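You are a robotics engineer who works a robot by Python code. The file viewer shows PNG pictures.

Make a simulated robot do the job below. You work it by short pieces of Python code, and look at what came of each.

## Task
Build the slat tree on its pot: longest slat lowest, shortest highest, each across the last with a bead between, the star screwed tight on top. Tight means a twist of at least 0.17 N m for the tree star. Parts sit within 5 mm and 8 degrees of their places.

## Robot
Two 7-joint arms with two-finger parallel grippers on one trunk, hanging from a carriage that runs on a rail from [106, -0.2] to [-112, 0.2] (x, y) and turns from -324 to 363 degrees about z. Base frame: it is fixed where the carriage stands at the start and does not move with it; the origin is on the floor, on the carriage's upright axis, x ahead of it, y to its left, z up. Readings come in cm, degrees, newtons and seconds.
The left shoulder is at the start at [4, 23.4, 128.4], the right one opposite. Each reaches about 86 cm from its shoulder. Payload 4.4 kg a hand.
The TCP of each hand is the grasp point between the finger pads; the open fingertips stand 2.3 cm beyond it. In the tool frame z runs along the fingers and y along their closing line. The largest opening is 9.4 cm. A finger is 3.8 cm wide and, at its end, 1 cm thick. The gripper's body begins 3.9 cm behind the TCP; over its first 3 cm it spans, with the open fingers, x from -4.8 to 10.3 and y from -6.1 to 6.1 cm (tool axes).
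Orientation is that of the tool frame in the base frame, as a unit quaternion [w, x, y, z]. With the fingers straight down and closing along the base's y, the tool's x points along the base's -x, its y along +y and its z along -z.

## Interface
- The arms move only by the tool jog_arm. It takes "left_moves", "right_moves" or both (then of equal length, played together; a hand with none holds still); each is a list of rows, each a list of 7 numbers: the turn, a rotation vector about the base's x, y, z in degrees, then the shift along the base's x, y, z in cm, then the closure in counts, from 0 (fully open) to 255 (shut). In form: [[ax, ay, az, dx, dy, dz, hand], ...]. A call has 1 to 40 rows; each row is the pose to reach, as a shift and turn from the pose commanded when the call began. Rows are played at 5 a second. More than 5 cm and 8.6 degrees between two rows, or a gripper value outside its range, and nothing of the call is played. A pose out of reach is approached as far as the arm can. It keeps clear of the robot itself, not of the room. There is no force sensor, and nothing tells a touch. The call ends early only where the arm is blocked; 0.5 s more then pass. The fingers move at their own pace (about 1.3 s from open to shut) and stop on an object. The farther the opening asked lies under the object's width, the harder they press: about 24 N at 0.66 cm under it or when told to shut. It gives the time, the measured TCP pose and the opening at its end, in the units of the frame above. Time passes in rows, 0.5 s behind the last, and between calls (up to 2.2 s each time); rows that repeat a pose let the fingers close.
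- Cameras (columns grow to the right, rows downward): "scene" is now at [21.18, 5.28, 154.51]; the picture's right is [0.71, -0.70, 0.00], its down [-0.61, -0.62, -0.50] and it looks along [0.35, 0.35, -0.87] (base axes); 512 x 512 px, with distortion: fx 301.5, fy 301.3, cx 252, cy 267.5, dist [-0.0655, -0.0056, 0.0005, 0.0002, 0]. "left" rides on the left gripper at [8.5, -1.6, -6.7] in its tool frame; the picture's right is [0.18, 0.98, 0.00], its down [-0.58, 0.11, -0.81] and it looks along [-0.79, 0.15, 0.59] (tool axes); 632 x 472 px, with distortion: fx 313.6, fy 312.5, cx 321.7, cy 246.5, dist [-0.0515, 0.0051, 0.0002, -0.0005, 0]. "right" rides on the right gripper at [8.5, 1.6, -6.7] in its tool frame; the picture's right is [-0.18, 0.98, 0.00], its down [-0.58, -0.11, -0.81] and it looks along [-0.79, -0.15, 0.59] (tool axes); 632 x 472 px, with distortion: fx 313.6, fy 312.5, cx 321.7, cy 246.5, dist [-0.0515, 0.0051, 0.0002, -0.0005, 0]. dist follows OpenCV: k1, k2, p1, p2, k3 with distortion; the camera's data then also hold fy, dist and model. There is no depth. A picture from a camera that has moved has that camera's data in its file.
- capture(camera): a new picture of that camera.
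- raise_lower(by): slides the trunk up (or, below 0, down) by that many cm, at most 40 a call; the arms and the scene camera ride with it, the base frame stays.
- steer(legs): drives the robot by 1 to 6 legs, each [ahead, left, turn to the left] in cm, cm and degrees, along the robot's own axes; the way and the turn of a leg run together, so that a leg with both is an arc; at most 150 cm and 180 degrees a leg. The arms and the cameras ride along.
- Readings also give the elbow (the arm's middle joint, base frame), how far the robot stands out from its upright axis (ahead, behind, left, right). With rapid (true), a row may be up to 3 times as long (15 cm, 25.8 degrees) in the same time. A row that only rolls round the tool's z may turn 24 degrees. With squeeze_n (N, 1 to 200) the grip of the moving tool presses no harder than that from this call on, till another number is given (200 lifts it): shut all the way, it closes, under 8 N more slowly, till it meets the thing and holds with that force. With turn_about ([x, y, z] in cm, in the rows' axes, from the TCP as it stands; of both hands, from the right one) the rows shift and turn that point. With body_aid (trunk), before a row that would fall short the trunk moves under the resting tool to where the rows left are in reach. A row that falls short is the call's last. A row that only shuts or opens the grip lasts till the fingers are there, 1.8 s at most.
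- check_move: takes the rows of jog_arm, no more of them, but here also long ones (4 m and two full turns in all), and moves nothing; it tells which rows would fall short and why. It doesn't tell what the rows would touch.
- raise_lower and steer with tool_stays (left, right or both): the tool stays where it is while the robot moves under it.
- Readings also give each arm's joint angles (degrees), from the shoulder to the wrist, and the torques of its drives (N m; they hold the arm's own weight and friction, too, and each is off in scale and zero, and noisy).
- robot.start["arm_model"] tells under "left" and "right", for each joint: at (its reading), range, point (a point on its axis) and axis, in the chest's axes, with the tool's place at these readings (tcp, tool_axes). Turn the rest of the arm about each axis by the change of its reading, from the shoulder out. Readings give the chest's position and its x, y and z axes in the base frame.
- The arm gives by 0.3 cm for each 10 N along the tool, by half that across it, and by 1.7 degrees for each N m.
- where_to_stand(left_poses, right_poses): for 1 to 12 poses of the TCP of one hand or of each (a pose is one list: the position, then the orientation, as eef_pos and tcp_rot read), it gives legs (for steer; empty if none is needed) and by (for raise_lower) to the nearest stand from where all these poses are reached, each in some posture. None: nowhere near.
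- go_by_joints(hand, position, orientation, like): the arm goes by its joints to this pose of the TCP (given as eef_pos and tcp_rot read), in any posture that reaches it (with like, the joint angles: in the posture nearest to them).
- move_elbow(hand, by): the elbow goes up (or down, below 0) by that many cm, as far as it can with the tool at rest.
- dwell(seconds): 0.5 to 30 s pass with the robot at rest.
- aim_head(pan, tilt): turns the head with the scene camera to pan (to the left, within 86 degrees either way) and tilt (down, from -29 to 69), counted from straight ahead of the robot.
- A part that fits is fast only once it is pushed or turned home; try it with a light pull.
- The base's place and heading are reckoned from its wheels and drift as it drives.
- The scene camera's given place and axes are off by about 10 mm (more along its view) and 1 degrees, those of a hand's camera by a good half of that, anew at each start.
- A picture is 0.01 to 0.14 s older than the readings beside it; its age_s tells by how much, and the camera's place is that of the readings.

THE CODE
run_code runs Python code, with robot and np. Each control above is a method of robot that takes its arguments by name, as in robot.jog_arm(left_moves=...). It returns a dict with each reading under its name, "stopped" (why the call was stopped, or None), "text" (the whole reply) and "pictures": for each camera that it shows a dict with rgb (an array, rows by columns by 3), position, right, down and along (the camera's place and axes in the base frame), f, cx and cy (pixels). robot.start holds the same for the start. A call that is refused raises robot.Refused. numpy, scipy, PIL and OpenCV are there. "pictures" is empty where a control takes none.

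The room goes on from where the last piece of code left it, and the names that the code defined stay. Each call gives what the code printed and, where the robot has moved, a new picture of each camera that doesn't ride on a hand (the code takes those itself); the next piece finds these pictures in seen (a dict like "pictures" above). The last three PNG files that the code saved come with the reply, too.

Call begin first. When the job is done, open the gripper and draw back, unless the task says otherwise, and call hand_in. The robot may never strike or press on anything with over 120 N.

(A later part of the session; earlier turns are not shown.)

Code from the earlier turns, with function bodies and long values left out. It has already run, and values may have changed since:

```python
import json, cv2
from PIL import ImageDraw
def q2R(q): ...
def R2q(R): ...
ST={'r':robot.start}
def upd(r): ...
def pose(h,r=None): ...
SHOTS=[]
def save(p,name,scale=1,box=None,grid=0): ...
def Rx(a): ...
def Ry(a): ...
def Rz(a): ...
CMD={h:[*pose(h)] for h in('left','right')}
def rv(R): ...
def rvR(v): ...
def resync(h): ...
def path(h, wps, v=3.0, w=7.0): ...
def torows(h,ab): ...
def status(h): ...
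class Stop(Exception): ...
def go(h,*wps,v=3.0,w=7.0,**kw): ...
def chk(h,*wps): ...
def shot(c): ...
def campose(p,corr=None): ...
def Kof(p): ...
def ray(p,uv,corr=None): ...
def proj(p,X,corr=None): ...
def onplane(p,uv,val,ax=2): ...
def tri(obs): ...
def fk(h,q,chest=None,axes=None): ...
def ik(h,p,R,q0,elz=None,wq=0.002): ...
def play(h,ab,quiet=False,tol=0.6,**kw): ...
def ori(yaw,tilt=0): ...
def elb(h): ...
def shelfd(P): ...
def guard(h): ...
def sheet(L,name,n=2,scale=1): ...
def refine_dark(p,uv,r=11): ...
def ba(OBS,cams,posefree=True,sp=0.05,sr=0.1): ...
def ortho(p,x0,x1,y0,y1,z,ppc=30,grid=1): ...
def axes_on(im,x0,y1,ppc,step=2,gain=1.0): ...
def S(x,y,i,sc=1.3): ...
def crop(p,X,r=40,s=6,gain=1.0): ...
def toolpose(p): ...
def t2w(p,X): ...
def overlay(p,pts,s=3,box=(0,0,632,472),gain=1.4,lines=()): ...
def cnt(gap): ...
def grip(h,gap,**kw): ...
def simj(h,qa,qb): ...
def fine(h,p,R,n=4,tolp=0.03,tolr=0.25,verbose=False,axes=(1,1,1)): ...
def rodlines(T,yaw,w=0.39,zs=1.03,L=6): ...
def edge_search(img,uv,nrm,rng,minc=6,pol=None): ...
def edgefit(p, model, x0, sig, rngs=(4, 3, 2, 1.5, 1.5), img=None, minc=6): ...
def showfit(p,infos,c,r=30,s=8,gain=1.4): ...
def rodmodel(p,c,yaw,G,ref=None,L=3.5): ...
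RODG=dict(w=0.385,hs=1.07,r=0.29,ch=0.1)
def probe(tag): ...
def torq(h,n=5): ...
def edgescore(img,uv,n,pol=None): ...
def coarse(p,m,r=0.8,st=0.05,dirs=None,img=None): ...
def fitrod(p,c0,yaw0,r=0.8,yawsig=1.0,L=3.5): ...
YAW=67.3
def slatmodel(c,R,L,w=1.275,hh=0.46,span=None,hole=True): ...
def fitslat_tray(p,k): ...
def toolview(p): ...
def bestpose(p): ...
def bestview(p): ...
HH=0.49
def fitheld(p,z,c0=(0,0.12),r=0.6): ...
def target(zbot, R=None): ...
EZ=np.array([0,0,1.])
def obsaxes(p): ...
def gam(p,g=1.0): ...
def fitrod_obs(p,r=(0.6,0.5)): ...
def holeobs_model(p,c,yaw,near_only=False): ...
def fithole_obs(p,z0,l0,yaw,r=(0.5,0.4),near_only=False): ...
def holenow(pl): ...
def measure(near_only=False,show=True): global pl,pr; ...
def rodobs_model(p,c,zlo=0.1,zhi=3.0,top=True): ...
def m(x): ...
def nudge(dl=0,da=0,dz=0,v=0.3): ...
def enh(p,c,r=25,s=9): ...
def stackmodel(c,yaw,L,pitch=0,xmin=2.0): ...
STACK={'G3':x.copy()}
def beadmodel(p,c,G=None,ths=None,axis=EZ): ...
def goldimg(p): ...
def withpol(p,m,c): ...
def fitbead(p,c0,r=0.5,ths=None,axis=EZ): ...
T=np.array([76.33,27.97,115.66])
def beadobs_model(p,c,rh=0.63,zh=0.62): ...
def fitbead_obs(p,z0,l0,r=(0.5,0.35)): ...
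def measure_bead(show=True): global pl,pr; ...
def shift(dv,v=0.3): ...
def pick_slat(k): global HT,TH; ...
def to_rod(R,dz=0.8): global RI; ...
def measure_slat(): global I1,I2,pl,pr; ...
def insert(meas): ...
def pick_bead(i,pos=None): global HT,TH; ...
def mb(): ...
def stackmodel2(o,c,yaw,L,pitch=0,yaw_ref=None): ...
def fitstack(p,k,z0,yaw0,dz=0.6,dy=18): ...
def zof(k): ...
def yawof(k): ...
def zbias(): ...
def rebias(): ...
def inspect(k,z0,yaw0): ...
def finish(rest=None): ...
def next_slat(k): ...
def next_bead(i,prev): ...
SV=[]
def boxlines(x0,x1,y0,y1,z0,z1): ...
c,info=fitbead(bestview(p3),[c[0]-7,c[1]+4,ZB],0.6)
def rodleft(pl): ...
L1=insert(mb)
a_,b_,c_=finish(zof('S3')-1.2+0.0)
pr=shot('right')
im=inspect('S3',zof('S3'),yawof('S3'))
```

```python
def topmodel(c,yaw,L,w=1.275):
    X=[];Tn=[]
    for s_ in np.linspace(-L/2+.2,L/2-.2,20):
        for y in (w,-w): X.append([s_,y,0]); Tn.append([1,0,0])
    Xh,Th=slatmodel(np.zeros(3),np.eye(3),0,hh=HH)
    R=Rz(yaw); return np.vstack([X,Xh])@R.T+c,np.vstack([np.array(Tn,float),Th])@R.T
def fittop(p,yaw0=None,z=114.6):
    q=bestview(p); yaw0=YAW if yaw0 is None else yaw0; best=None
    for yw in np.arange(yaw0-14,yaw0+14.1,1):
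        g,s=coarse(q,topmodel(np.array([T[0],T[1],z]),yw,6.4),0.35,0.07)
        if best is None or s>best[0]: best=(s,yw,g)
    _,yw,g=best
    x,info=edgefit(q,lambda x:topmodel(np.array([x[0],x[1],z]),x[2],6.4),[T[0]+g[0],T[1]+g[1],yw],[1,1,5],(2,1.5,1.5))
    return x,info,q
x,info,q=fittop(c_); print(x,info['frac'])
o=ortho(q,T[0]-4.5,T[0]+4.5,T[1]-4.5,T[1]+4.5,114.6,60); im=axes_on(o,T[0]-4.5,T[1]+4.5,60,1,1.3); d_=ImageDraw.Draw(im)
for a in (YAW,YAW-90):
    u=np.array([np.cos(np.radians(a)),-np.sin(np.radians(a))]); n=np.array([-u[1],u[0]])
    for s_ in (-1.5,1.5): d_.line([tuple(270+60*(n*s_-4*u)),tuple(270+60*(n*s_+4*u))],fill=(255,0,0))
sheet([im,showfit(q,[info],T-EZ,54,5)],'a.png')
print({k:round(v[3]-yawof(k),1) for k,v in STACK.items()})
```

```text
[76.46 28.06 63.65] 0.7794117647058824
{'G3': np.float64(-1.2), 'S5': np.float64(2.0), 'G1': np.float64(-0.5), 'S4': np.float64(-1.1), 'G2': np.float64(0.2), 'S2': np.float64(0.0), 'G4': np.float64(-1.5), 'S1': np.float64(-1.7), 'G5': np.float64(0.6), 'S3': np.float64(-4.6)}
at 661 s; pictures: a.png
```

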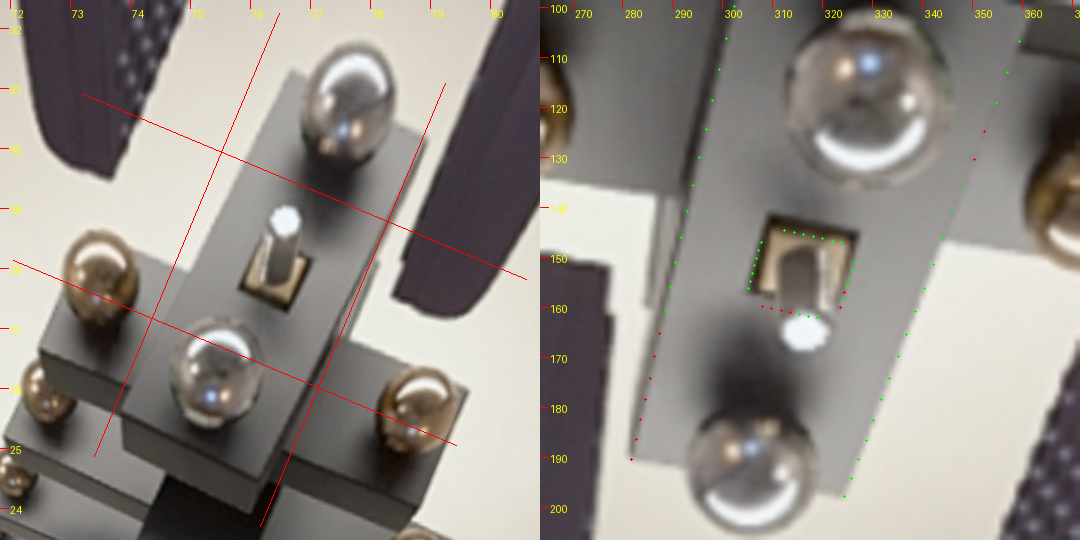

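```python
R_=ori(YAW+2.5)
go('left',((T[0]-4,T[1],123),ori(45),cnt(3.7)),((T[0]+0.05,T[1],120),R_),quiet=True); guard('left')
p=shot('left'); x,info,q=fittop(p); print(x,info['frac'])
off=np.array([x[0],x[1],116.3])-bestpose(p)[0]; shift(off,0.7); print(status('left'))
grip('left',0,squeeze_n=6); go('left',(None,None),(None,None),(None,None),(None,None),(None,None))
p2=shot('left')
grip('left',3.6,quiet=True); shift([0,0,3.7],1.0)
p=shot('left'); x,info,q=fittop(p); print(x,info['frac'])
sheet([crop(p2,(320,200),54,5,1.3),showfit(q,[info],T-EZ,54,5)],'a.png')
```

```text
[76.4  27.89 63.59] 0.8529411764705882
left p=[ 76.34  27.84 116.22] err=[-0.04  0.16  0.02] rerr=[ 0.16 -0.03 -0.16] gap=3.67 j=[74.4, -19.3, -94.8, 100.8, 75.5, -93.3, 85.4] el=[44.27, 33.61, 131.23] t=664.8
left p=[ 76.35  27.84 116.21] err=[-0.03  0.16  0.01] rerr=[ 0.16 -0.03 -0.16] gap=2.6 j=[74.4, -19.3, -94.8, 100.7, 75.5, -93.2, 85.4] el=[44.27, 33.61, 131.23] t=666.3
left p=[ 76.35  27.84 116.21] err=[-0.03  0.16  0.01] rerr=[ 0.16 -0.03 -0.16] gap=2.6 j=[74.4, -19.3, -94.8, 100.7, 75.5, -93.2, 85.4] el=[44.27, 33.61, 131.23] t=667.4
[76.4  28.09 69.54] 0.7647058823529411
at 669 s; pictures: scene, a.png
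```

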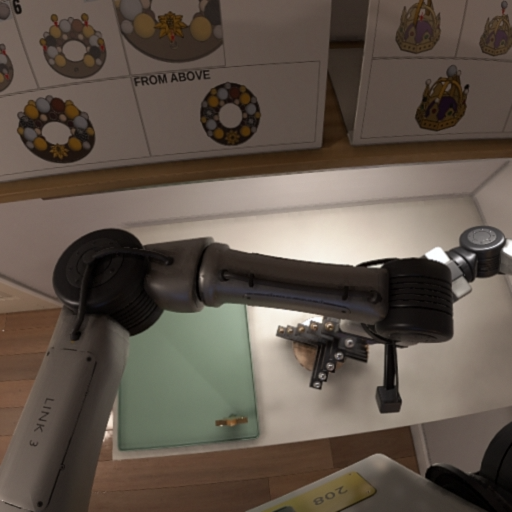

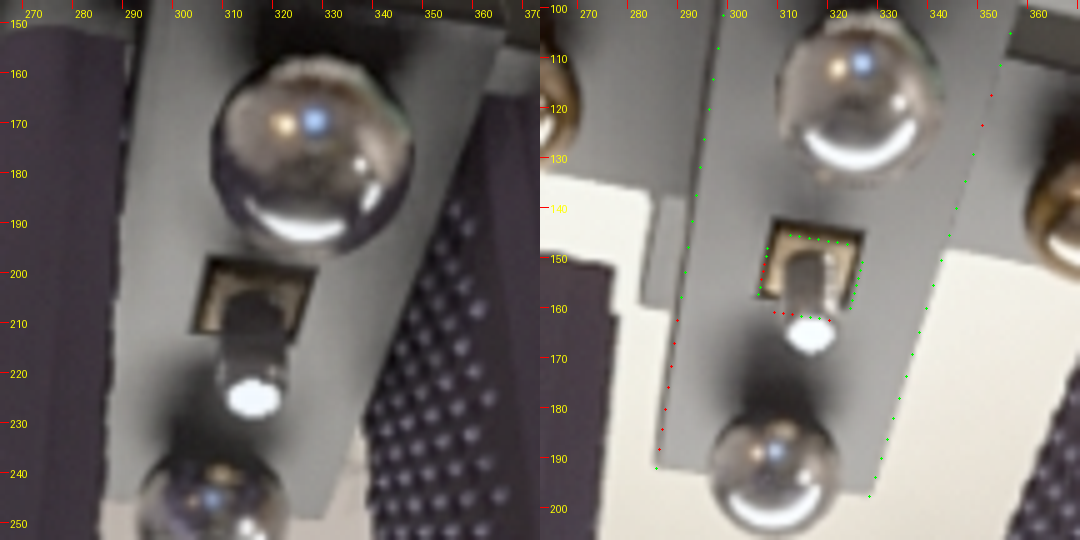

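```python
print(chk('left',((T[0],T[1],124),ori(70)),((T[0],T[1],121),ori(70)),(None,ori(20)),(None,ori(-30)),(None,ori(-80)),(None,ori(-115))))
go('left',((T[0]-4,T[1],123),ori(30),cnt(4)),((60,28,118),ori(10)),((50,26,105),ori(0)),quiet=True); guard('left')
print(chk('left',((52,19,100),None),((53.15,13.4,99),None),((53.15,13.4,92.5),None)))
```

```text
left hand would fall short: row 6 (row 6: joint 2, 6, 7 at its end (1 is at the shoulder); short by 0.1 cm and 83.0 degrees; another posture of the arm reaches the last pose; with body_aid the robot looks for a place from which the rows are in reach)
every row is in reach
at 673 s; pictures: scene
```

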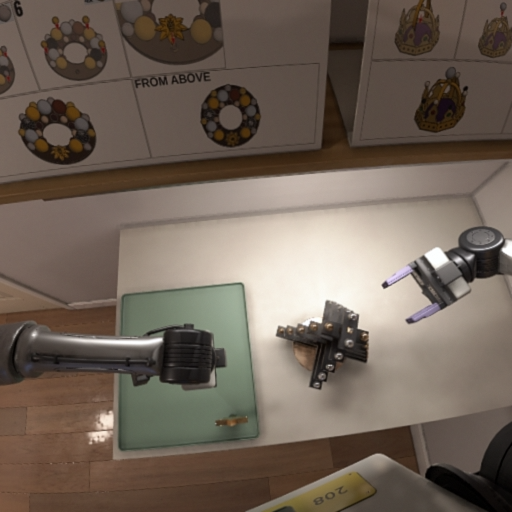

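```python
SC=np.array([53.15,13.4,91.55]); SR=3.87
def starlines(c,R=np.eye(3),th=0.6,zb=-5.05):
    a=np.radians(90+36*np.arange(11)); r=np.where(np.arange(11)%2==0,SR,SR*0.42)
    L=[np.stack([r*np.cos(a),np.full(11,y),r*np.sin(a)],1)@R.T+c for y in(th,-th)]
    t=np.linspace(0,2*np.pi,25); L.append(np.stack([.7*np.cos(t),.7*np.sin(t),np.full(25,zb)],1)@R.T+c); return L
go('left',((52,19,100),None),((53.15,13.4,98.5),None),v=2); guard('left')
p=shot('left'); q=bestview(p)
sheet([overlay(q,[],3,(240,40,400,240),1.4,starlines(SC)),overlay(SV[0],[],3,(200,110,360,310),1.4,starlines(SC))],'a.png')
```

```text
left p=[53.17 13.35 98.54] err=[ 0.02 -0.05  0.04] rerr=[ 0.   -0.34  0.11] gap=3.95 j=[55.7, 16.3, -121.7, 132.9, 38.2, -86.9, 23.3] el=[22.3, 24.45, 118.79] t=675.2
at 675 s; pictures: scene, a.png
```

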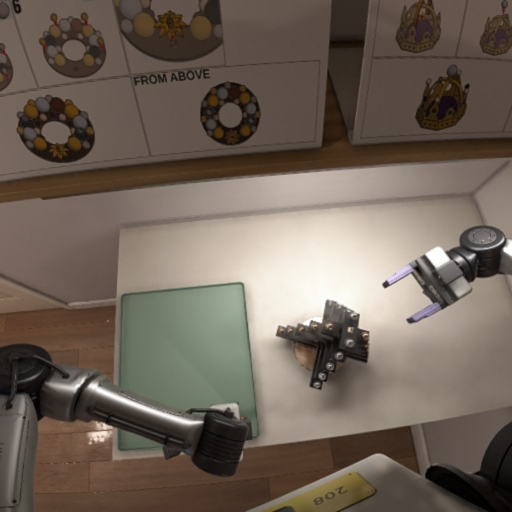

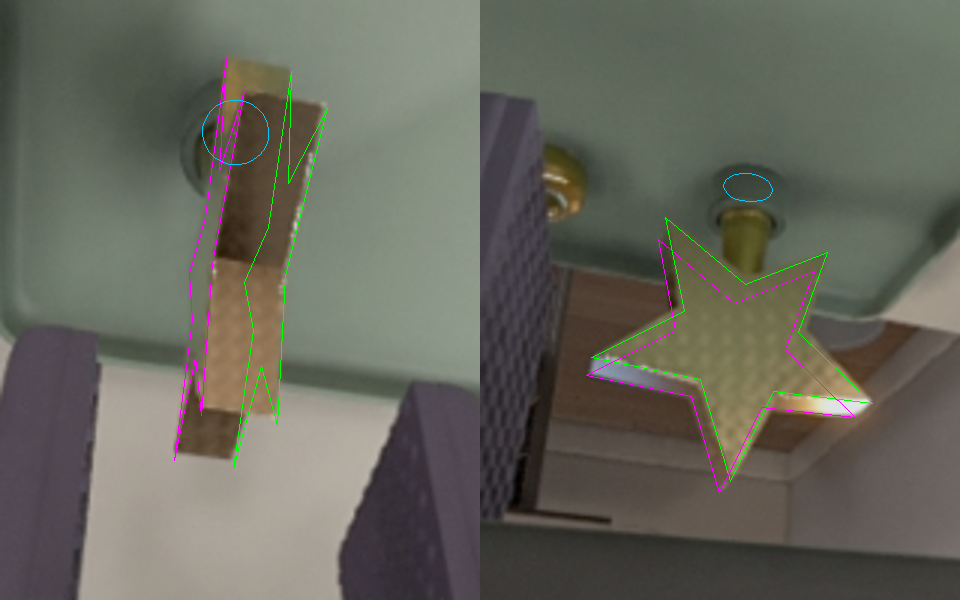

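```python
shift([0,0.03,-5.8],0.8); print(status('left')); p1=shot('left')
grip('left',0,squeeze_n=22); p2=shot('left')
shift([0,0,1.8],0.4); shift([0,0,2.5],1.0); p3=shot('left')
sheet([crop(q,(320,190),100,2,1.3) for q in(p1,p2,p3)],'a.png',3)
P,R=bestpose(p2); HT=R.T@(np.array([SC[0],P[1],86.5])-P); TH=0; print('ferrule in tool',HT)
```

```text
left p=[53.11 13.4  92.61] err=[-0.04 -0.03 -0.09] rerr=[-0.11 -0.34  0.11] gap=3.95 j=[52.4, 16.2, -125.4, 123.6, 33.6, -79.8, 20.5] el=[22.66, 22.93, 116.88] t=677.1
left p=[53.11 13.4  92.61] err=[-0.04 -0.03 -0.09] rerr=[-0.11 -0.34  0.11] gap=1.19 j=[52.3, 16.3, -125.4, 123.6, 33.6, -79.8, 20.5] el=[22.66, 22.93, 116.88] t=678.3
ferrule in tool [0.04 0.01 6.14]
at 681 s; pictures: scene, a.png
```

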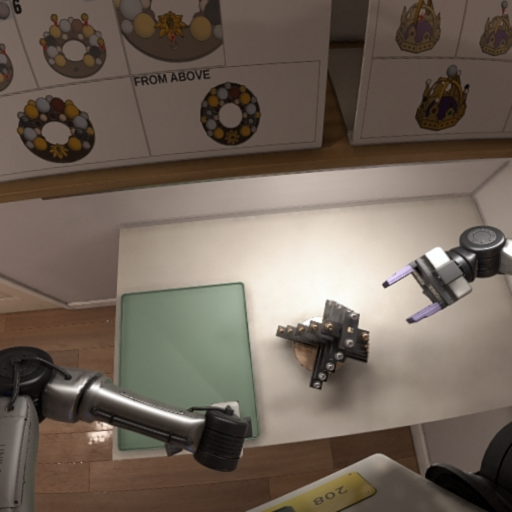

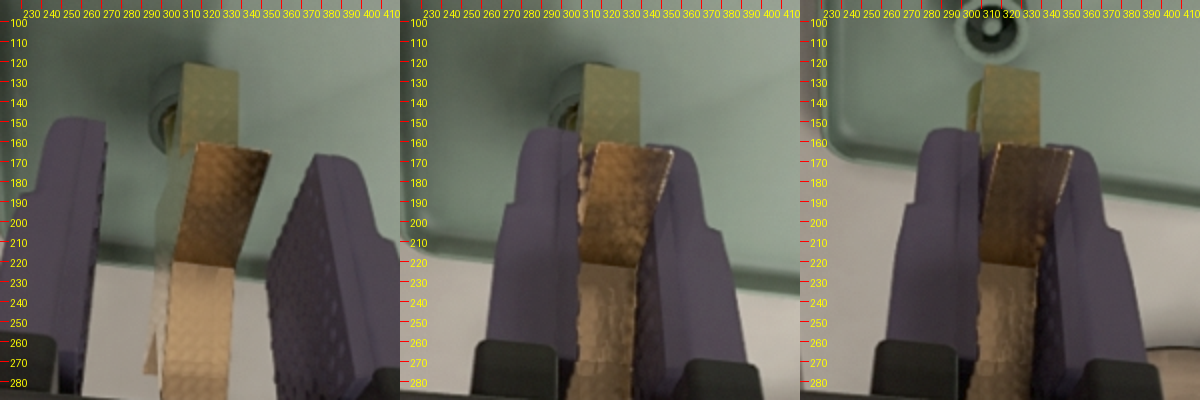

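```python
RI=ori(70)
go('left',((51,22,100),None),((50,27,108),ori(20)),((58,30,125),RI),quiet=True); guard('left')
go('left',(target(T[2]+3.2),RI),v=2,quiet=True); go('left',(target(T[2]+1.3),RI),v=0.7); guard('left')
pl=shot('left'); pr=shot('right'); sheet([crop(pr,T+EZ*2,75,4,1.3),crop(pl,(320,150),100,3,1.3)],'a.png')
```

```text
left p=[ 76.38  28.12 123.14] err=[0.03 0.12 0.04] rerr=[ 0.07 -0.09 -0.27] gap=1.19 j=[83.0, -20.2, -88.6, 101.7, 84.2, -95.1, 86.8] el=[44.59, 34.77, 136.74] t=687.7
at 688 s; pictures: scene, a.png
```

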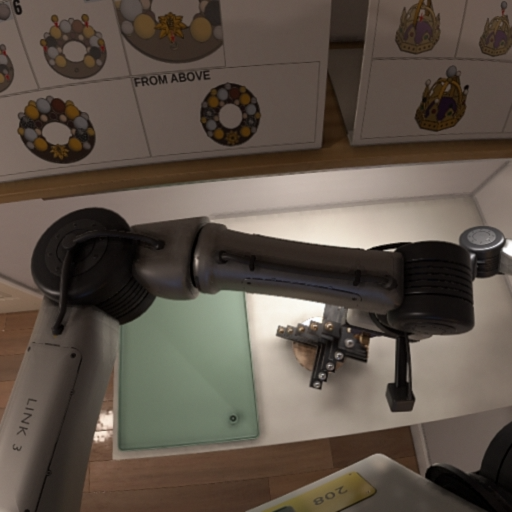

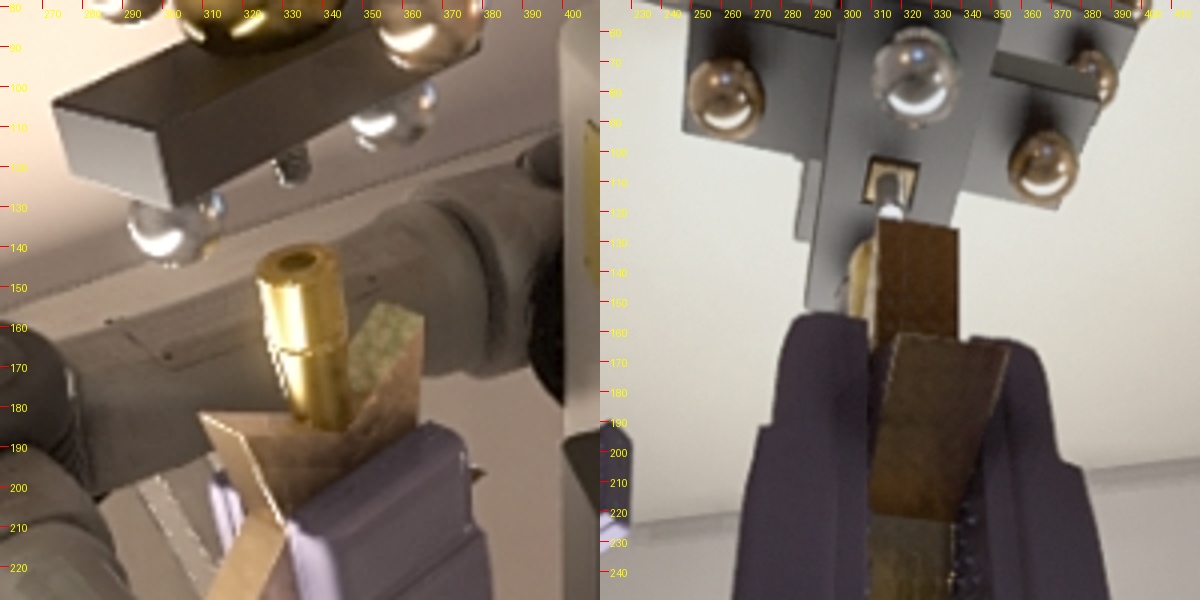

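```python
def fermodel(p,c,ro=0.68,ri=0.3):
    d,lat=obsaxes(p); X=[];Tn=[]
    for th in np.radians(np.arange(-80,81,10)):
        u=d*np.cos(th)+lat*np.sin(th); X.append(c+u*ro); Tn.append(np.cross(EZ,u))
    for th in np.radians(np.arange(0,360,20)):
        u=d*np.cos(th)+lat*np.sin(th); X.append(c+u*ri); Tn.append(np.cross(EZ,u))
    for z in np.linspace(0.1,1.1,10):
        for s_ in(1,-1): X.append(c+lat*s_*ro+EZ*z); Tn.append(EZ)
    return np.array(X),np.array(Tn)
def fitfer(p,z0,l0=0.15,r=(0.5,0.4),free=False):
    d,lat=obsaxes(p); c=T+EZ*z0+lat*l0
    g,s=coarse(p,fermodel(p,c,*FER),r,0.04,[lat,EZ])
    if free:
        x,info=edgefit(p,lambda x:fermodel(p,c+lat*x[0]+EZ*x[1],x[2],x[3]),[*g,*FER],[1,1,.1,.1],(2,1.5,1.5)); return x+[l0,z0,0,0],info
    x,info=edgefit(p,lambda x:fermodel(p,c+lat*x[0]+EZ*x[1],*FER),g,[1,1],(1.5,1.5,1.5)); return x+[l0,z0],info
FER=[0.68,0.3]
x,info=fitfer(pr,1.2,free=True); print(x,info['frac']); FER=list(x[2:])
PS=CMD['left'][0].copy(); FM=[]; ims_=[]
for yw in (70,25,-20,-65,-110):
    go('left',(PS,ori(yw)),w=12,quiet=True); guard('left'); pl=shot('left'); pr=shot('right'); d,lat=obsaxes(pr)
    x,info=fitfer(pr,1.2); P,R=bestpose(pl); hn=holenow(pl); FM.append((yw,x,P,R,pl,pr))
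    print(yw,'obs',x-[0.175,-0.095],'%.2f'%info['frac'],'read along %.2f lat %.2f z %.2f'%(hn@d,hn@lat,hn[2]),'tilt',R[:2,2]*57.3,ST['r']['left_joint torques'][-1]); ims_.append(showfit(pr,[info],(333,138),25,6,1.3))
sheet(ims_,'a.png',5); print(status('left'))
```

```text
[-0.    1.24  0.71  0.32] 0.9272727272727272
70 obs [-0.18  1.34] 0.95 read along -0.08 lat -0.13 z 1.37 tilt [0.09 0.07] -0.17
25 obs [-0.03  1.23] 0.93 read along -0.05 lat -0.05 z 1.28 tilt [0.22 0.05] -0.14
-20 obs [0.07 1.19] 0.91 read along 0.01 lat -0.00 z 1.31 tilt [ 0.21 -0.15] -0.17
-65 obs [0.14 1.19] 0.93 read along 0.05 lat 0.03 z 1.35 tilt [-0.03 -0.25] -0.16
-110 obs [0.11 1.18] 0.82 read along -0.00 lat 0.01 z 1.33 tilt [-0.22 -0.29] -0.13
left p=[ 76.45  27.98 123.12] err=[ 0.1  -0.02  0.02] rerr=[-0.29  0.22 -0.2 ] gap=1.19 j=[87.0, -20.2, -90.9, 101.7, 87.6, -90.8, -92.8] el=[44.31, 34.66, 139.16] t=692.5
at 692 s; pictures: scene, a.png
```

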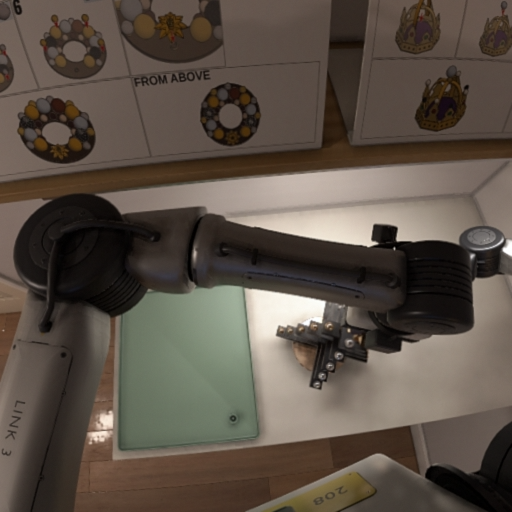

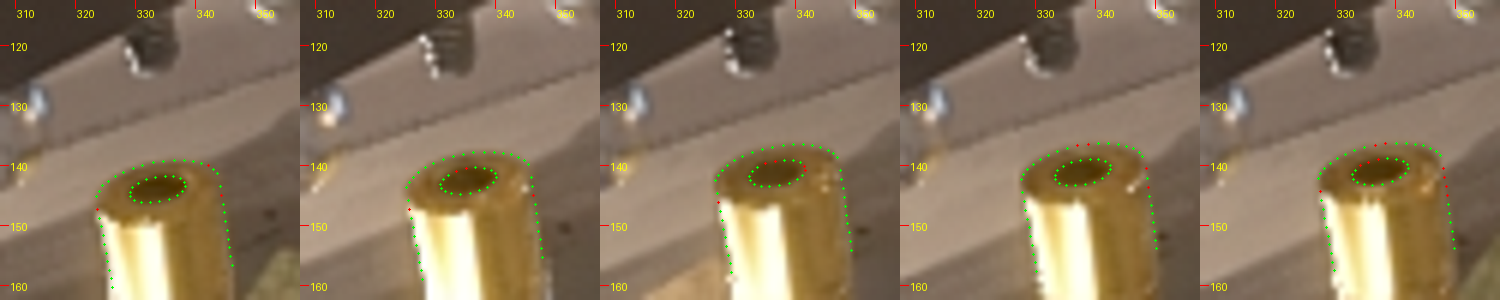

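```python
HT=np.array([-0.05,0.02,6.14]); ROBS=np.array([0.175,-0.095])
def measure_star(z0=None):
    global pl,pr,I2
    pl=shot('left'); pr=shot('right'); d,lat=obsaxes(pr); hn=holenow(pl)
    x,I2=fitfer(pr,(hn[2]-0.2) if z0 is None else z0,r=(0.35,0.25)); rel=x-ROBS
    print(f"obs lat,dz {rel} fr {I2['frac']:.2f} | read along {hn@d:.2f} lat {hn@lat:.2f} dz {hn[2]:.2f} | tq {ST['r']['left_joint torques']}")
    return lat*rel[0]+EZ*rel[1]+d*(hn@d)*0.7
go('left',(PS,ori(-20)),w=12,quiet=True); go('left',(PS,ori(70)),w=12,quiet=True)
e=measure_star(); shift(-e+[0,0,0.6]); e=measure_star()
shift(-e+[0,0,0.2],0.2); e=measure_star()
d,lat=obsaxes(pr); Tt=T+lat*ROBS[0]+EZ*ROBS[1]
im1=overlay(pr,[Tt,Tt-EZ*.5],9,(308,105,358,155),1.3)
sheet([im1,showfit(pr,[I2],(333,130),25,9,1.3),crop(pl,(315,135),25,9,1.3)],'a.png',3)
```

```text
obs lat,dz [-0.16  1.19] fr 0.95 | read along -0.07 lat -0.13 dz 1.29 | tq [10.08, -1.94, 10.34, 0.82, -0.09, -0.06, -0.13]
obs lat,dz [0.03 0.55] fr 0.95 | read along 0.08 lat 0.06 dz 0.79 | tq [10.18, -1.98, 10.19, 1.85, -0.05, 0.04, -0.17]
obs lat,dz [-0.02  0.28] fr 0.93 | read along -0.01 lat 0.02 dz 0.41 | tq [10.38, -1.56, 10.34, 1.93, -0.05, 0.04, -0.1]
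at 698 s; pictures: scene, a.png
```

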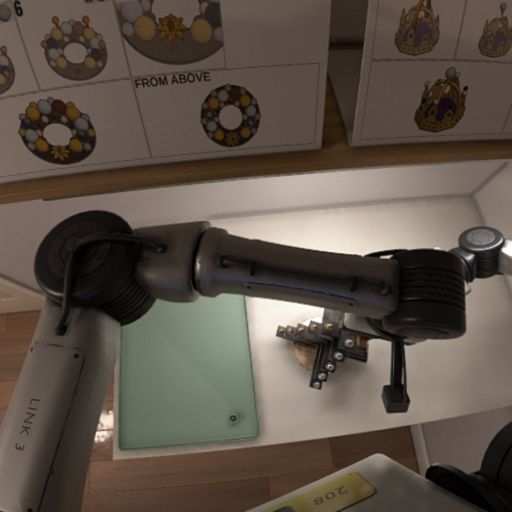

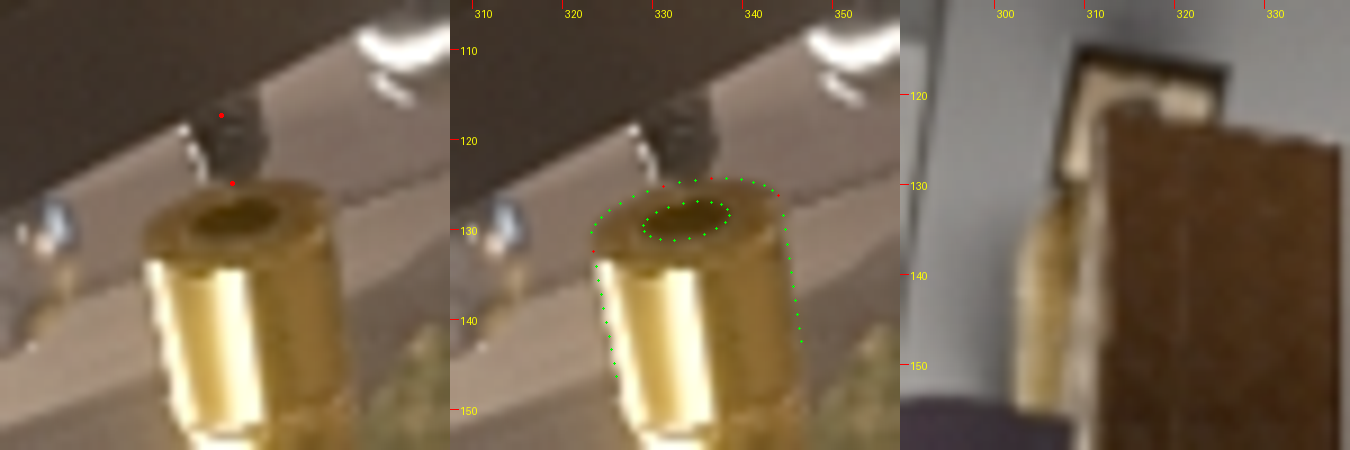

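```python
def fermodel(p,c,ro=0.68,ri=0.3):
    d,lat=obsaxes(p); X=[];Tn=[]
    for th in np.radians(np.r_[np.arange(-80,-39,10),np.arange(40,81,10),np.arange(120,241,10)]):
        u=d*np.cos(th)+lat*np.sin(th); X.append(c+u*ro); Tn.append(np.cross(EZ,u))
    for z in np.linspace(0.1,1.1,10):
        for s_ in(1,-1): X.append(c+lat*s_*ro+EZ*z); Tn.append(EZ)
    return np.array(X),np.array(Tn)
e=measure_star(); z0=CMD['left'][0][2]-e[2]; ims_=[]
for i in range(4):
    shift([0,0,-0.17],0.1); print('cmd dz %.2f'%(CMD['left'][0][2]-z0),end=' '); e=measure_star(); ims_.append(showfit(pr,[I2],(333,128),22,8,1.3))
    if e[2]-(CMD['left'][0][2]-z0)>0.15: break
sheet(ims_,'a.png',4)
```

```text
obs lat,dz [-0.02  0.3 ] fr 0.93 | read along -0.01 lat 0.02 dz 0.41 | tq [10.38, -1.56, 10.34, 1.93, -0.05, 0.04, -0.1]
cmd dz 0.13 obs lat,dz [-0.02  0.14] fr 0.84 | read along -0.03 lat 0.02 dz 0.31 | tq [10.35, -1.6, 10.43, 0.94, -0.02, 0.01, -0.09]
cmd dz -0.04 obs lat,dz [-0.09 -0.02] fr 0.95 | read along 0.00 lat -0.01 dz 0.08 | tq [10.33, -1.88, 9.98, 1.61, -0.11, 0.07, -0.12]
cmd dz -0.21 obs lat,dz [-0.06 -0.21] fr 0.79 | read along -0.01 lat 0.00 dz -0.07 | tq [10.14, -1.69, 10.29, 1.19, 0.02, -0.02, -0.16]
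cmd dz -0.38 obs lat,dz [-0.02 -0.35] fr 0.81 | read along -0.09 lat 0.06 dz -0.22 | tq [10.09, -1.86, 10.01, 1.03, -0.09, -0.16, -0.09]
at 701 s; pictures: scene, a.png
```

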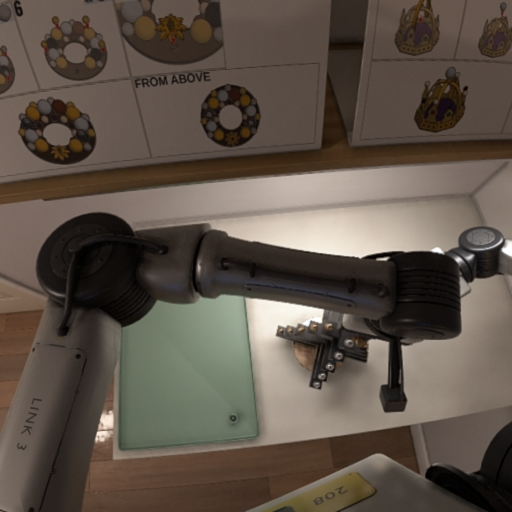

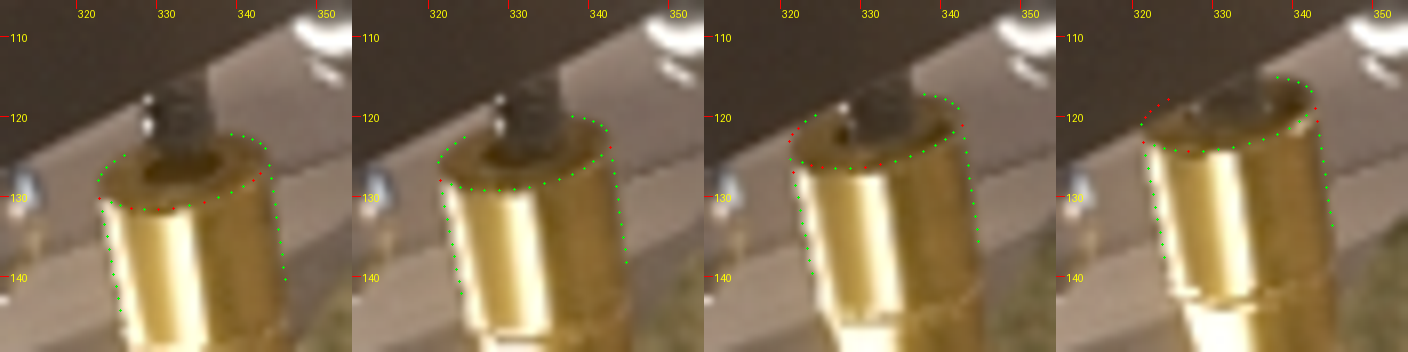

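```python
ims_=[]
for i in range(3):
    shift([0,0,-0.13],0.1); print('cmd dz %.2f'%(CMD['left'][0][2]-z0),end=' '); e=measure_star(e[2]-0.05+ROBS[1]); ims_.append(showfit(pr,[I2],(333,128),22,8,1.3))
    if e[2]-(CMD['left'][0][2]-z0)>0.13: break
sheet(ims_,'a.png',3)
```

```text
cmd dz -0.51 obs lat,dz [-0.01 -0.54] fr 0.86 | read along -0.06 lat -0.02 dz -0.40 | tq [10.35, -2.21, 11.07, 1.97, -0.07, -0.01, -0.12]
cmd dz -0.64 obs lat,dz [-0.02 -0.53] fr 0.79 | read along -0.06 lat -0.04 dz -0.39 | tq [9.9, -1.86, 9.38, 0.21, -0.51, -0.06, -0.11]
cmd dz -0.77 obs lat,dz [-0.02 -0.53] fr 0.86 | read along -0.07 lat -0.05 dz -0.39 | tq [10.03, -1.36, 8.43, 0.34, -0.63, 0.1, -0.12]
at 702 s; pictures: scene, a.png
```

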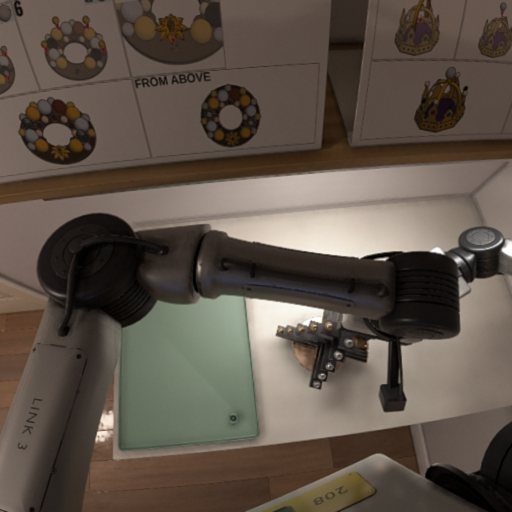

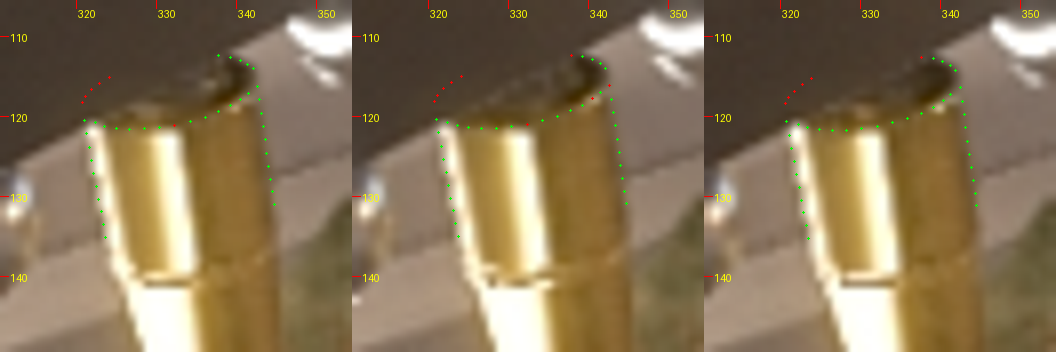

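```python
YW=[70.0]; LOG=[]
def twist(da,dz=0,w=8):
    YW[0]+=da; go('left',(CMD['left'][0]+[0,0,dz],ori(YW[0])),w=w,quiet=True); guard('left')
def ringz(p,ref):
    # vertical shift (cm) of the socket's upper ring against a reference picture
    a=cv2.cvtColor(ref['rgb'],cv2.COLOR_RGB2GRAY).astype(np.float32); b=cv2.cvtColor(p['rgb'],cv2.COLOR_RGB2GRAY).astype(np.float32)
    return a,b
def look(tag=''):
    global e
    print(tag,'yaw',YW[0],'cmd dz %.2f'%(CMD['left'][0][2]-z0),'rerr %.2f'%rv(pose('left')[1]@CMD['left'][1].T)[2],'gap',ST['r']['left_finger_gap'],end=' ')
    e=measure_star(e[2]-0.03+ROBS[1]); return showfit(pr,[I2],(333,125),25,6,1.3)
PRREF=pr; shift([0,0,0.08],0.1); ims_=[]
for i in range(4):
    twist(-45); ims_.append(look())
    if ST['r']['left_joint torques'][-1]<-0.35 or ST['r']['left_joint torques'][-1]>0.1: break
sheet(ims_,'a.png',4)
```

```text
yaw 25.0 cmd dz -0.69 rerr -0.04 gap 1.19 obs lat,dz [ 0.   -0.49] fr 0.72 | read along -0.13 lat 0.01 dz -0.40 | tq [10.01, -2.95, 8.79, 0.91, -0.18, 0.5, -0.14]
 yaw -20.0 cmd dz -0.69 rerr 0.08 gap 1.19 obs lat,dz [-0.04 -0.43] fr 0.81 | read along -0.17 lat 0.05 dz -0.43 | tq [9.65, -3.38, 8.52, 1.03, 0.05, 0.54, -0.17]
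 yaw -65.0 cmd dz -0.69 rerr -0.25 gap 1.19 obs lat,dz [-0.03 -0.47] fr 0.79 | read along -0.08 lat 0.05 dz -0.43 | tq [9.92, -2.6, 8.51, 1.74, 0.39, 0.14, -0.18]
 yaw -110.0 cmd dz -0.69 rerr 0.05 gap 1.19 obs lat,dz [-0.   -0.48] fr 0.81 | read along -0.10 lat 0.03 dz -0.46 | tq [9.81, -1.94, 8.82, 2.0, 0.58, 0.23, -0.17]
at 709 s; pictures: scene, a.png
```

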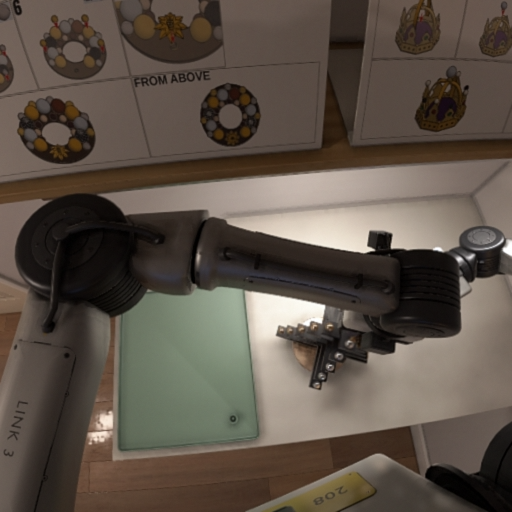

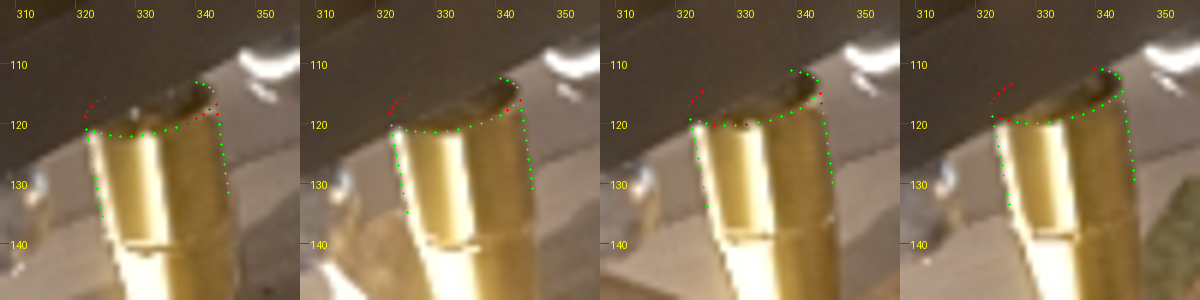

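```python
def fixobs(p):
    q=dict(p)
    for k in('position','right','down','along'): q[k]=PRREF[k]
    return q
def ringv(p):
    g=cv2.cvtColor(p['rgb'],cv2.COLOR_RGB2GRAY).astype(np.float32); return g
def look(tag=''):
    global pr,pl
    pl=shot('left'); pr=fixobs(shot('right')); r=ST['r']
    print(tag,'yaw',YW[0],'cmd z %.2f read z %.2f'%(CMD['left'][0][2],bestpose(pl)[0][2]),'dxy',bestpose(pl)[0][:2]-T[:2],'rerr %.2f'%rv(pose('left')[1]@CMD['left'][1].T)[2],'gap',r['left_finger_gap'],'tq',r['left_joint torques'][2:])
    return crop(pr,(333,125),25,6,1.3)
def regrip(sq=20):
    grip('left',9.42,quiet=True); im=look('open')
    twist(90,w=15); twist(90,w=15)
    grip('left',2.2,quiet=True); grip('left',0,squeeze_n=sq,quiet=True); go('left',(None,None),(None,None),quiet=True)
    return im
ims_=[regrip(),look('closed')]
for i in range(2):
    twist(-90,-0.05); ims_.append(look())
    if not -0.33<ST['r']['left_joint torques'][-1]<0.03: break
sheet(ims_,'a.png',4)
```

```text
open yaw -110.0 cmd z 121.16 read z 121.26 dxy [ 0.04 -0.26] rerr -0.11 gap 9.38 tq [10.13, 0.5, -0.1, -0.05, -0.08]
closed yaw 70.0 cmd z 121.16 read z 121.21 dxy [ 0.06 -0.08] rerr 0.05 gap 1.2 tq [10.55, 1.58, -0.01, -0.06, -0.14]
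 yaw -20.0 cmd z 121.11 read z 121.18 dxy [ 0.02 -0.09] rerr 0.08 gap 1.2 tq [10.24, 1.86, 0.3, 0.19, -0.11]
 yaw -110.0 cmd z 121.06 read z 121.19 dxy [ 0.01 -0.1 ] rerr -0.11 gap 1.2 tq [9.93, 1.43, 0.38, 0.02, -0.14]
at 723 s; pictures: scene, a.png
```

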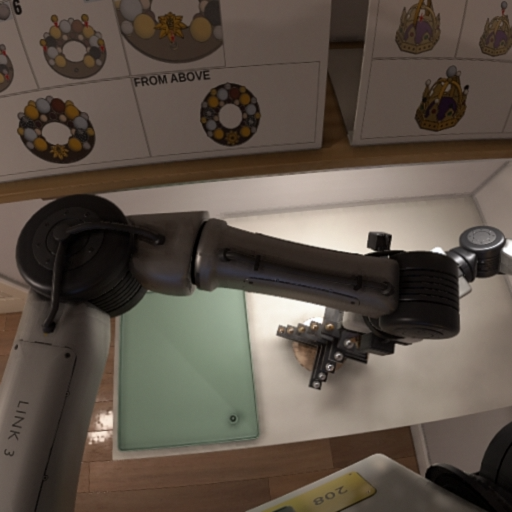

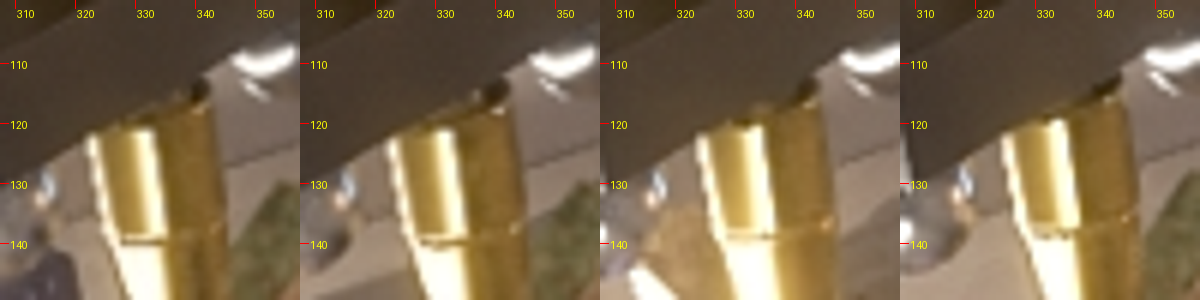

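```python
grip('left',9.42,quiet=True); ims_=[look('open')]
twist(90,w=15); pA=shot('left'); twist(90,w=15); pB=shot('left'); prn=shot('right')
sheet([crop(PRREF,(330,90),85,3,1.3),crop(prn,(330,90),85,3,1.3)],'a.png',2)
sheet([crop(pA,(320,110),100,3,1.3),crop(pB,(320,110),100,3,1.3)],'b.png',2)
```

```text
open yaw -110.0 cmd z 121.06 read z 121.17 dxy [ 0.02 -0.17] rerr -0.20 gap 9.39 tq [10.44, 0.65, -0.05, 0.0, -0.13]
at 727 s; pictures: scene, a.png, b.png
```

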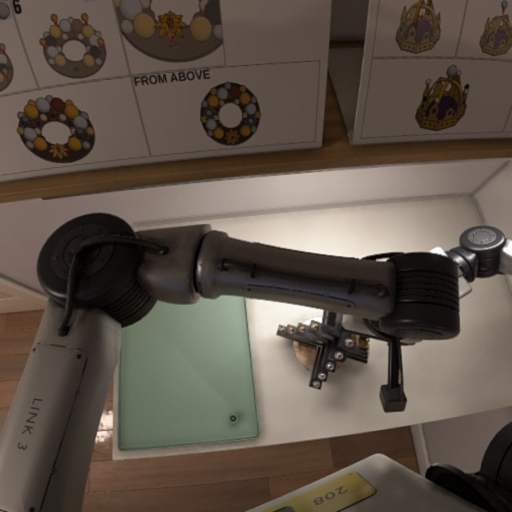

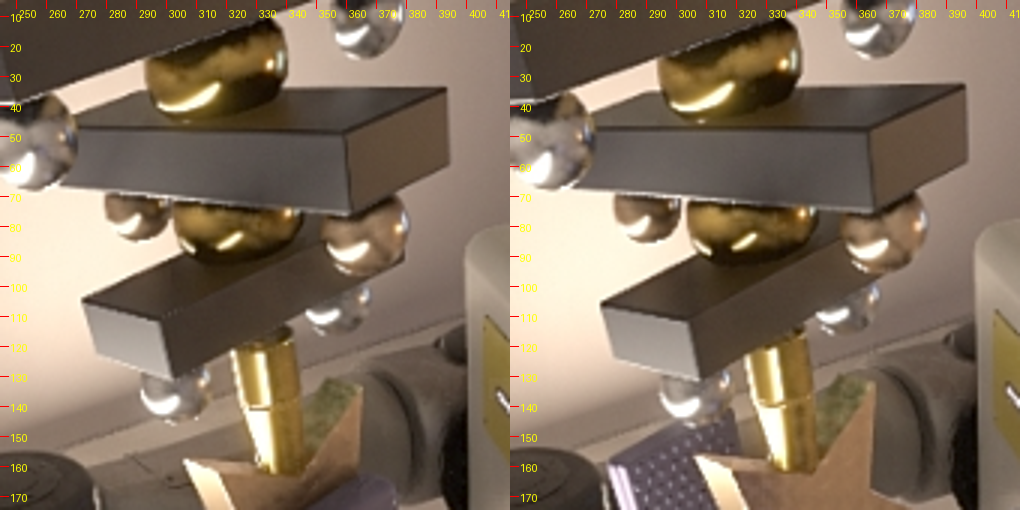

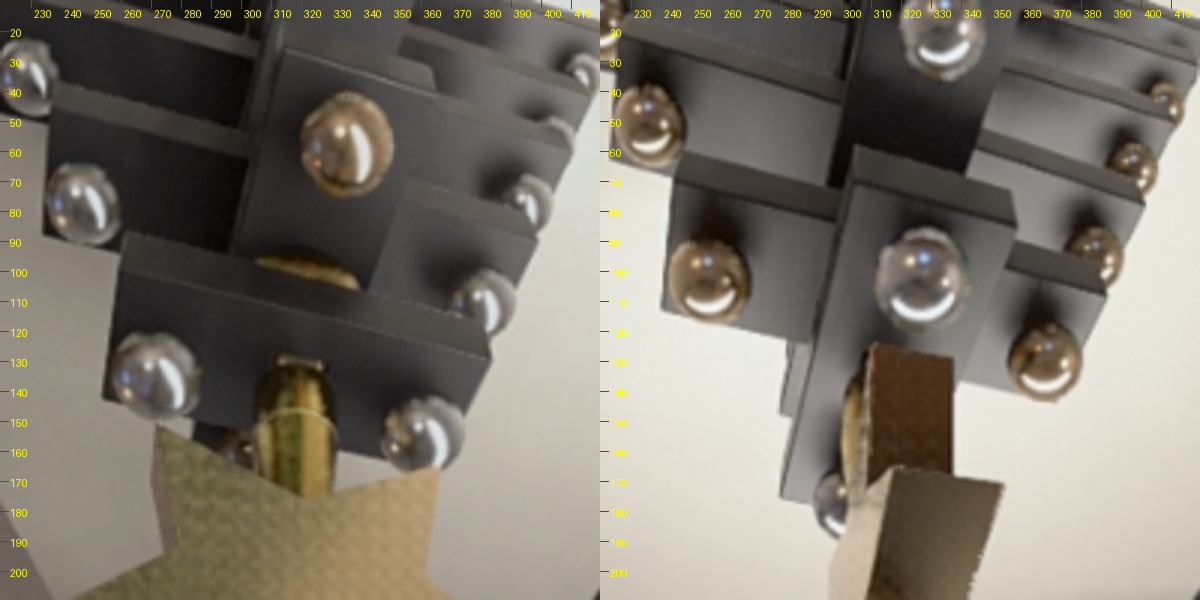

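```python
def ballyaw(p,u1,u2,k):
    q=bestview(p) if p['cam']!='scene' else p; z=zof(k)+0.5; A=onplane(q,u1,z); B=onplane(q,u2,z); d=B-A
    a=np.degrees(np.arctan2(d[1],d[0])); a=(a-yawof(k)+90)%180-90
    print(k,'mid',(A+B)[:2]/2,'span %.2f'%np.linalg.norm(d),'yaw-nominal %.1f'%a)
ballyaw(pA,(271.7,135.3),(361,154.3),'S3'); ballyaw(pB,(256,103.3),(368.3,130.7),'G5'); ballyaw(pA,(247.3,77.7),(381,111),'S1'); ballyaw(pB,(236.3,51.3),(384.7,96),'G4')
print(PRREF['position'],prn['position'],PRREF['along'],prn['along'])
# background shift in the observer
g=lambda p,b:cv2.cvtColor(p['rgb'],cv2.COLOR_RGB2GRAY).astype(np.float32)[b[1]:b[3],b[0]:b[2]]
print(cv2.phaseCorrelate(g(PRREF,(0,0,160,160)),g(prn,(0,0,160,160))))
scs=[s for s in SHOTS if s['cam']=='scene']; sc_now=shot('scene'); save(sc_now,'a.png',5,(260,280,400,410),grid=10)
```

```text
S3 mid [76.42 27.92] span 4.76 yaw-nominal -1.2
G5 mid [76.42 28.06] span 6.58 yaw-nominal -2.0
S1 mid [76.42 27.94] span 8.48 yaw-nominal -1.4
G4 mid [76.37 28.02] span 10.27 yaw-nominal -3.5
[ 96.53  34.2  106.89] [ 96.63  34.26 106.89] [-0.73 -0.13  0.67] [-0.73 -0.13  0.67]
((-0.07114564831211112, -0.005756677705463176), 1.020047827064991)
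at 727 s; pictures: a.png
```

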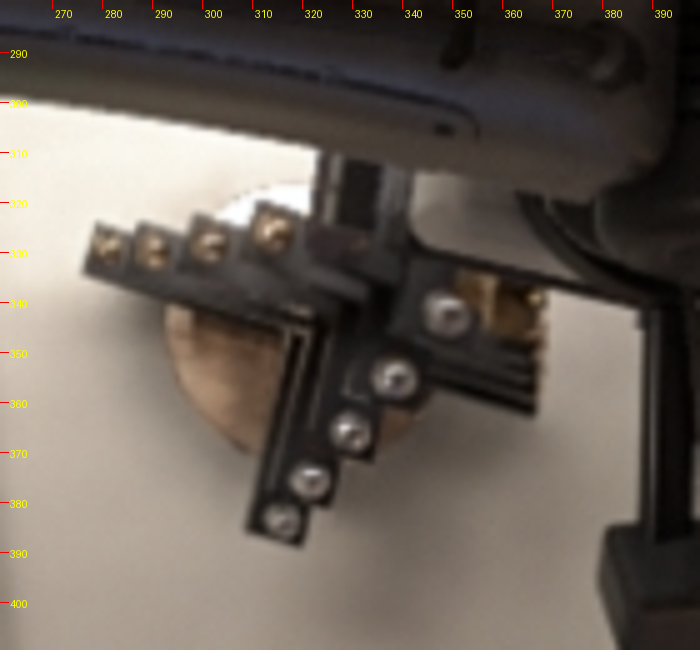

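```python
shift([0.02,0.1,0],0.1)
TQ0=torq('left',10)[-1]; print('zero',TQ0)
def stroke(n=18,step=10,lim=0.11):
    L=[]
    for i in range(n):
        twist(-step,w=6); tq=ST['r']['left_joint torques'][-1]-TQ0
        if abs(tq)>lim*0.8: tq=torq('left',4)[-1]-TQ0
        L.append(round(tq,2))
        if abs(tq)>lim: print(L); return True
    print(L); return False
def loose(): grip('left',2.2,quiet=True); grip('left',1.42,quiet=True,squeeze_n=20); go('left',(None,None),quiet=True)
loose(); ims_=[look('loose'),crop(pl,(320,190),75,2,1.3)]
hit=stroke(); ims_+=[look('end'),crop(pl,(320,190),75,2,1.3)]
sheet(ims_,'a.png',4)
```

```text
zero -0.131
loose yaw 70.0 cmd z 121.06 read z 120.99 dxy [0.05 0.01] rerr -0.11 gap 1.39 tq [10.11, 1.2, -0.01, -0.11, -0.15]
[np.float64(0.02), np.float64(-0.02), np.float64(-0.03), np.float64(-0.06), np.float64(-0.03), np.float64(-0.03), np.float64(-0.05), np.float64(-0.05), np.float64(-0.03), np.float64(-0.06), np.float64(-0.03), np.float64(-0.02), np.float64(-0.02), np.float64(-0.06), np.float64(-0.02), np.float64(-0.05), np.float64(-0.03), np.float64(0.0)]
end yaw -110.0 cmd z 121.06 read z 121.06 dxy [0.09 0.01] rerr -0.04 gap 1.43 tq [9.87, 1.32, -0.03, -0.35, -0.13]
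at 754 s; pictures: scene, a.png
```

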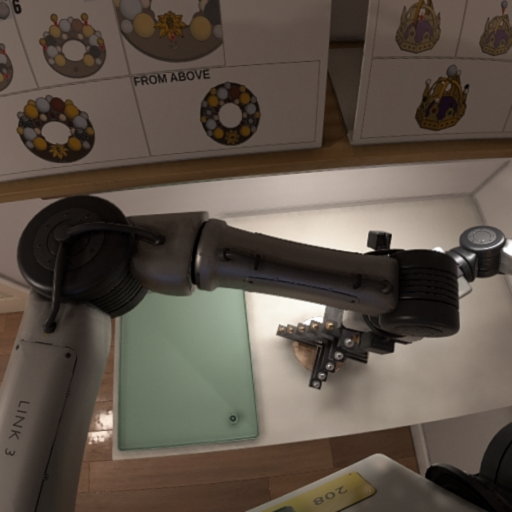

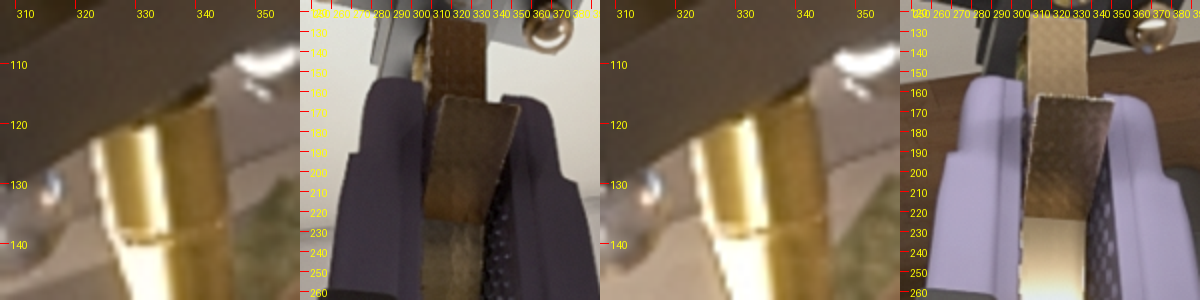

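```python
def stroke(n=18,step=10,lim=0.11):
    L=[]
    for i in range(n):
        twist(-step,w=6); tq=ST['r']['left_joint torques'][-1]-TQ0
        if abs(tq)>lim*0.8: tq=torq('left',4)[-1]-TQ0
        L.append(float(round(tq,2)))
        if abs(tq)>lim: print(L); return True
    print(L); return False
def back():
    grip('left',9.42,quiet=True); twist(90,w=15); twist(90,w=15); pr_=shot('right'); loose(); return crop(pr_,(330,105),55,3,1.3)
ims_=[]
for j in range(3):
    ims_.append(back()); hit=stroke()
    if hit: break
look('end'); ims_.append(crop(pr,(330,105),55,3,1.3)); sheet(ims_,'a.png',4)
```

```text
[-0.05, -0.02, -0.06, -0.04, -0.02, -0.05, -0.07, -0.04, -0.08, -0.02, 0.04, -0.04, -0.06, -0.03, -0.04, -0.02, -0.05, -0.03]
[0.05, -0.07, -0.03, -0.05, -0.06, 0.03, 0.02, -0.03, -0.02, -0.03, 0.02, -0.03, -0.04, -0.03, -0.02, -0.01, -0.04, -0.02]
[-0.05, -0.04, -0.04, -0.06, 0.05, -0.03, -0.01, -0.06, -0.03, 0.01, -0.03, -0.06, -0.06, -0.06, -0.06, -0.08, -0.07, -0.05]
end yaw -110.0 cmd z 121.06 read z 121.10 dxy [ 0.07 -0.06] rerr 0.05 gap 1.44 tq [10.38, 0.37, -0.05, 0.02, -0.18]
at 826 s; pictures: scene, a.png
```

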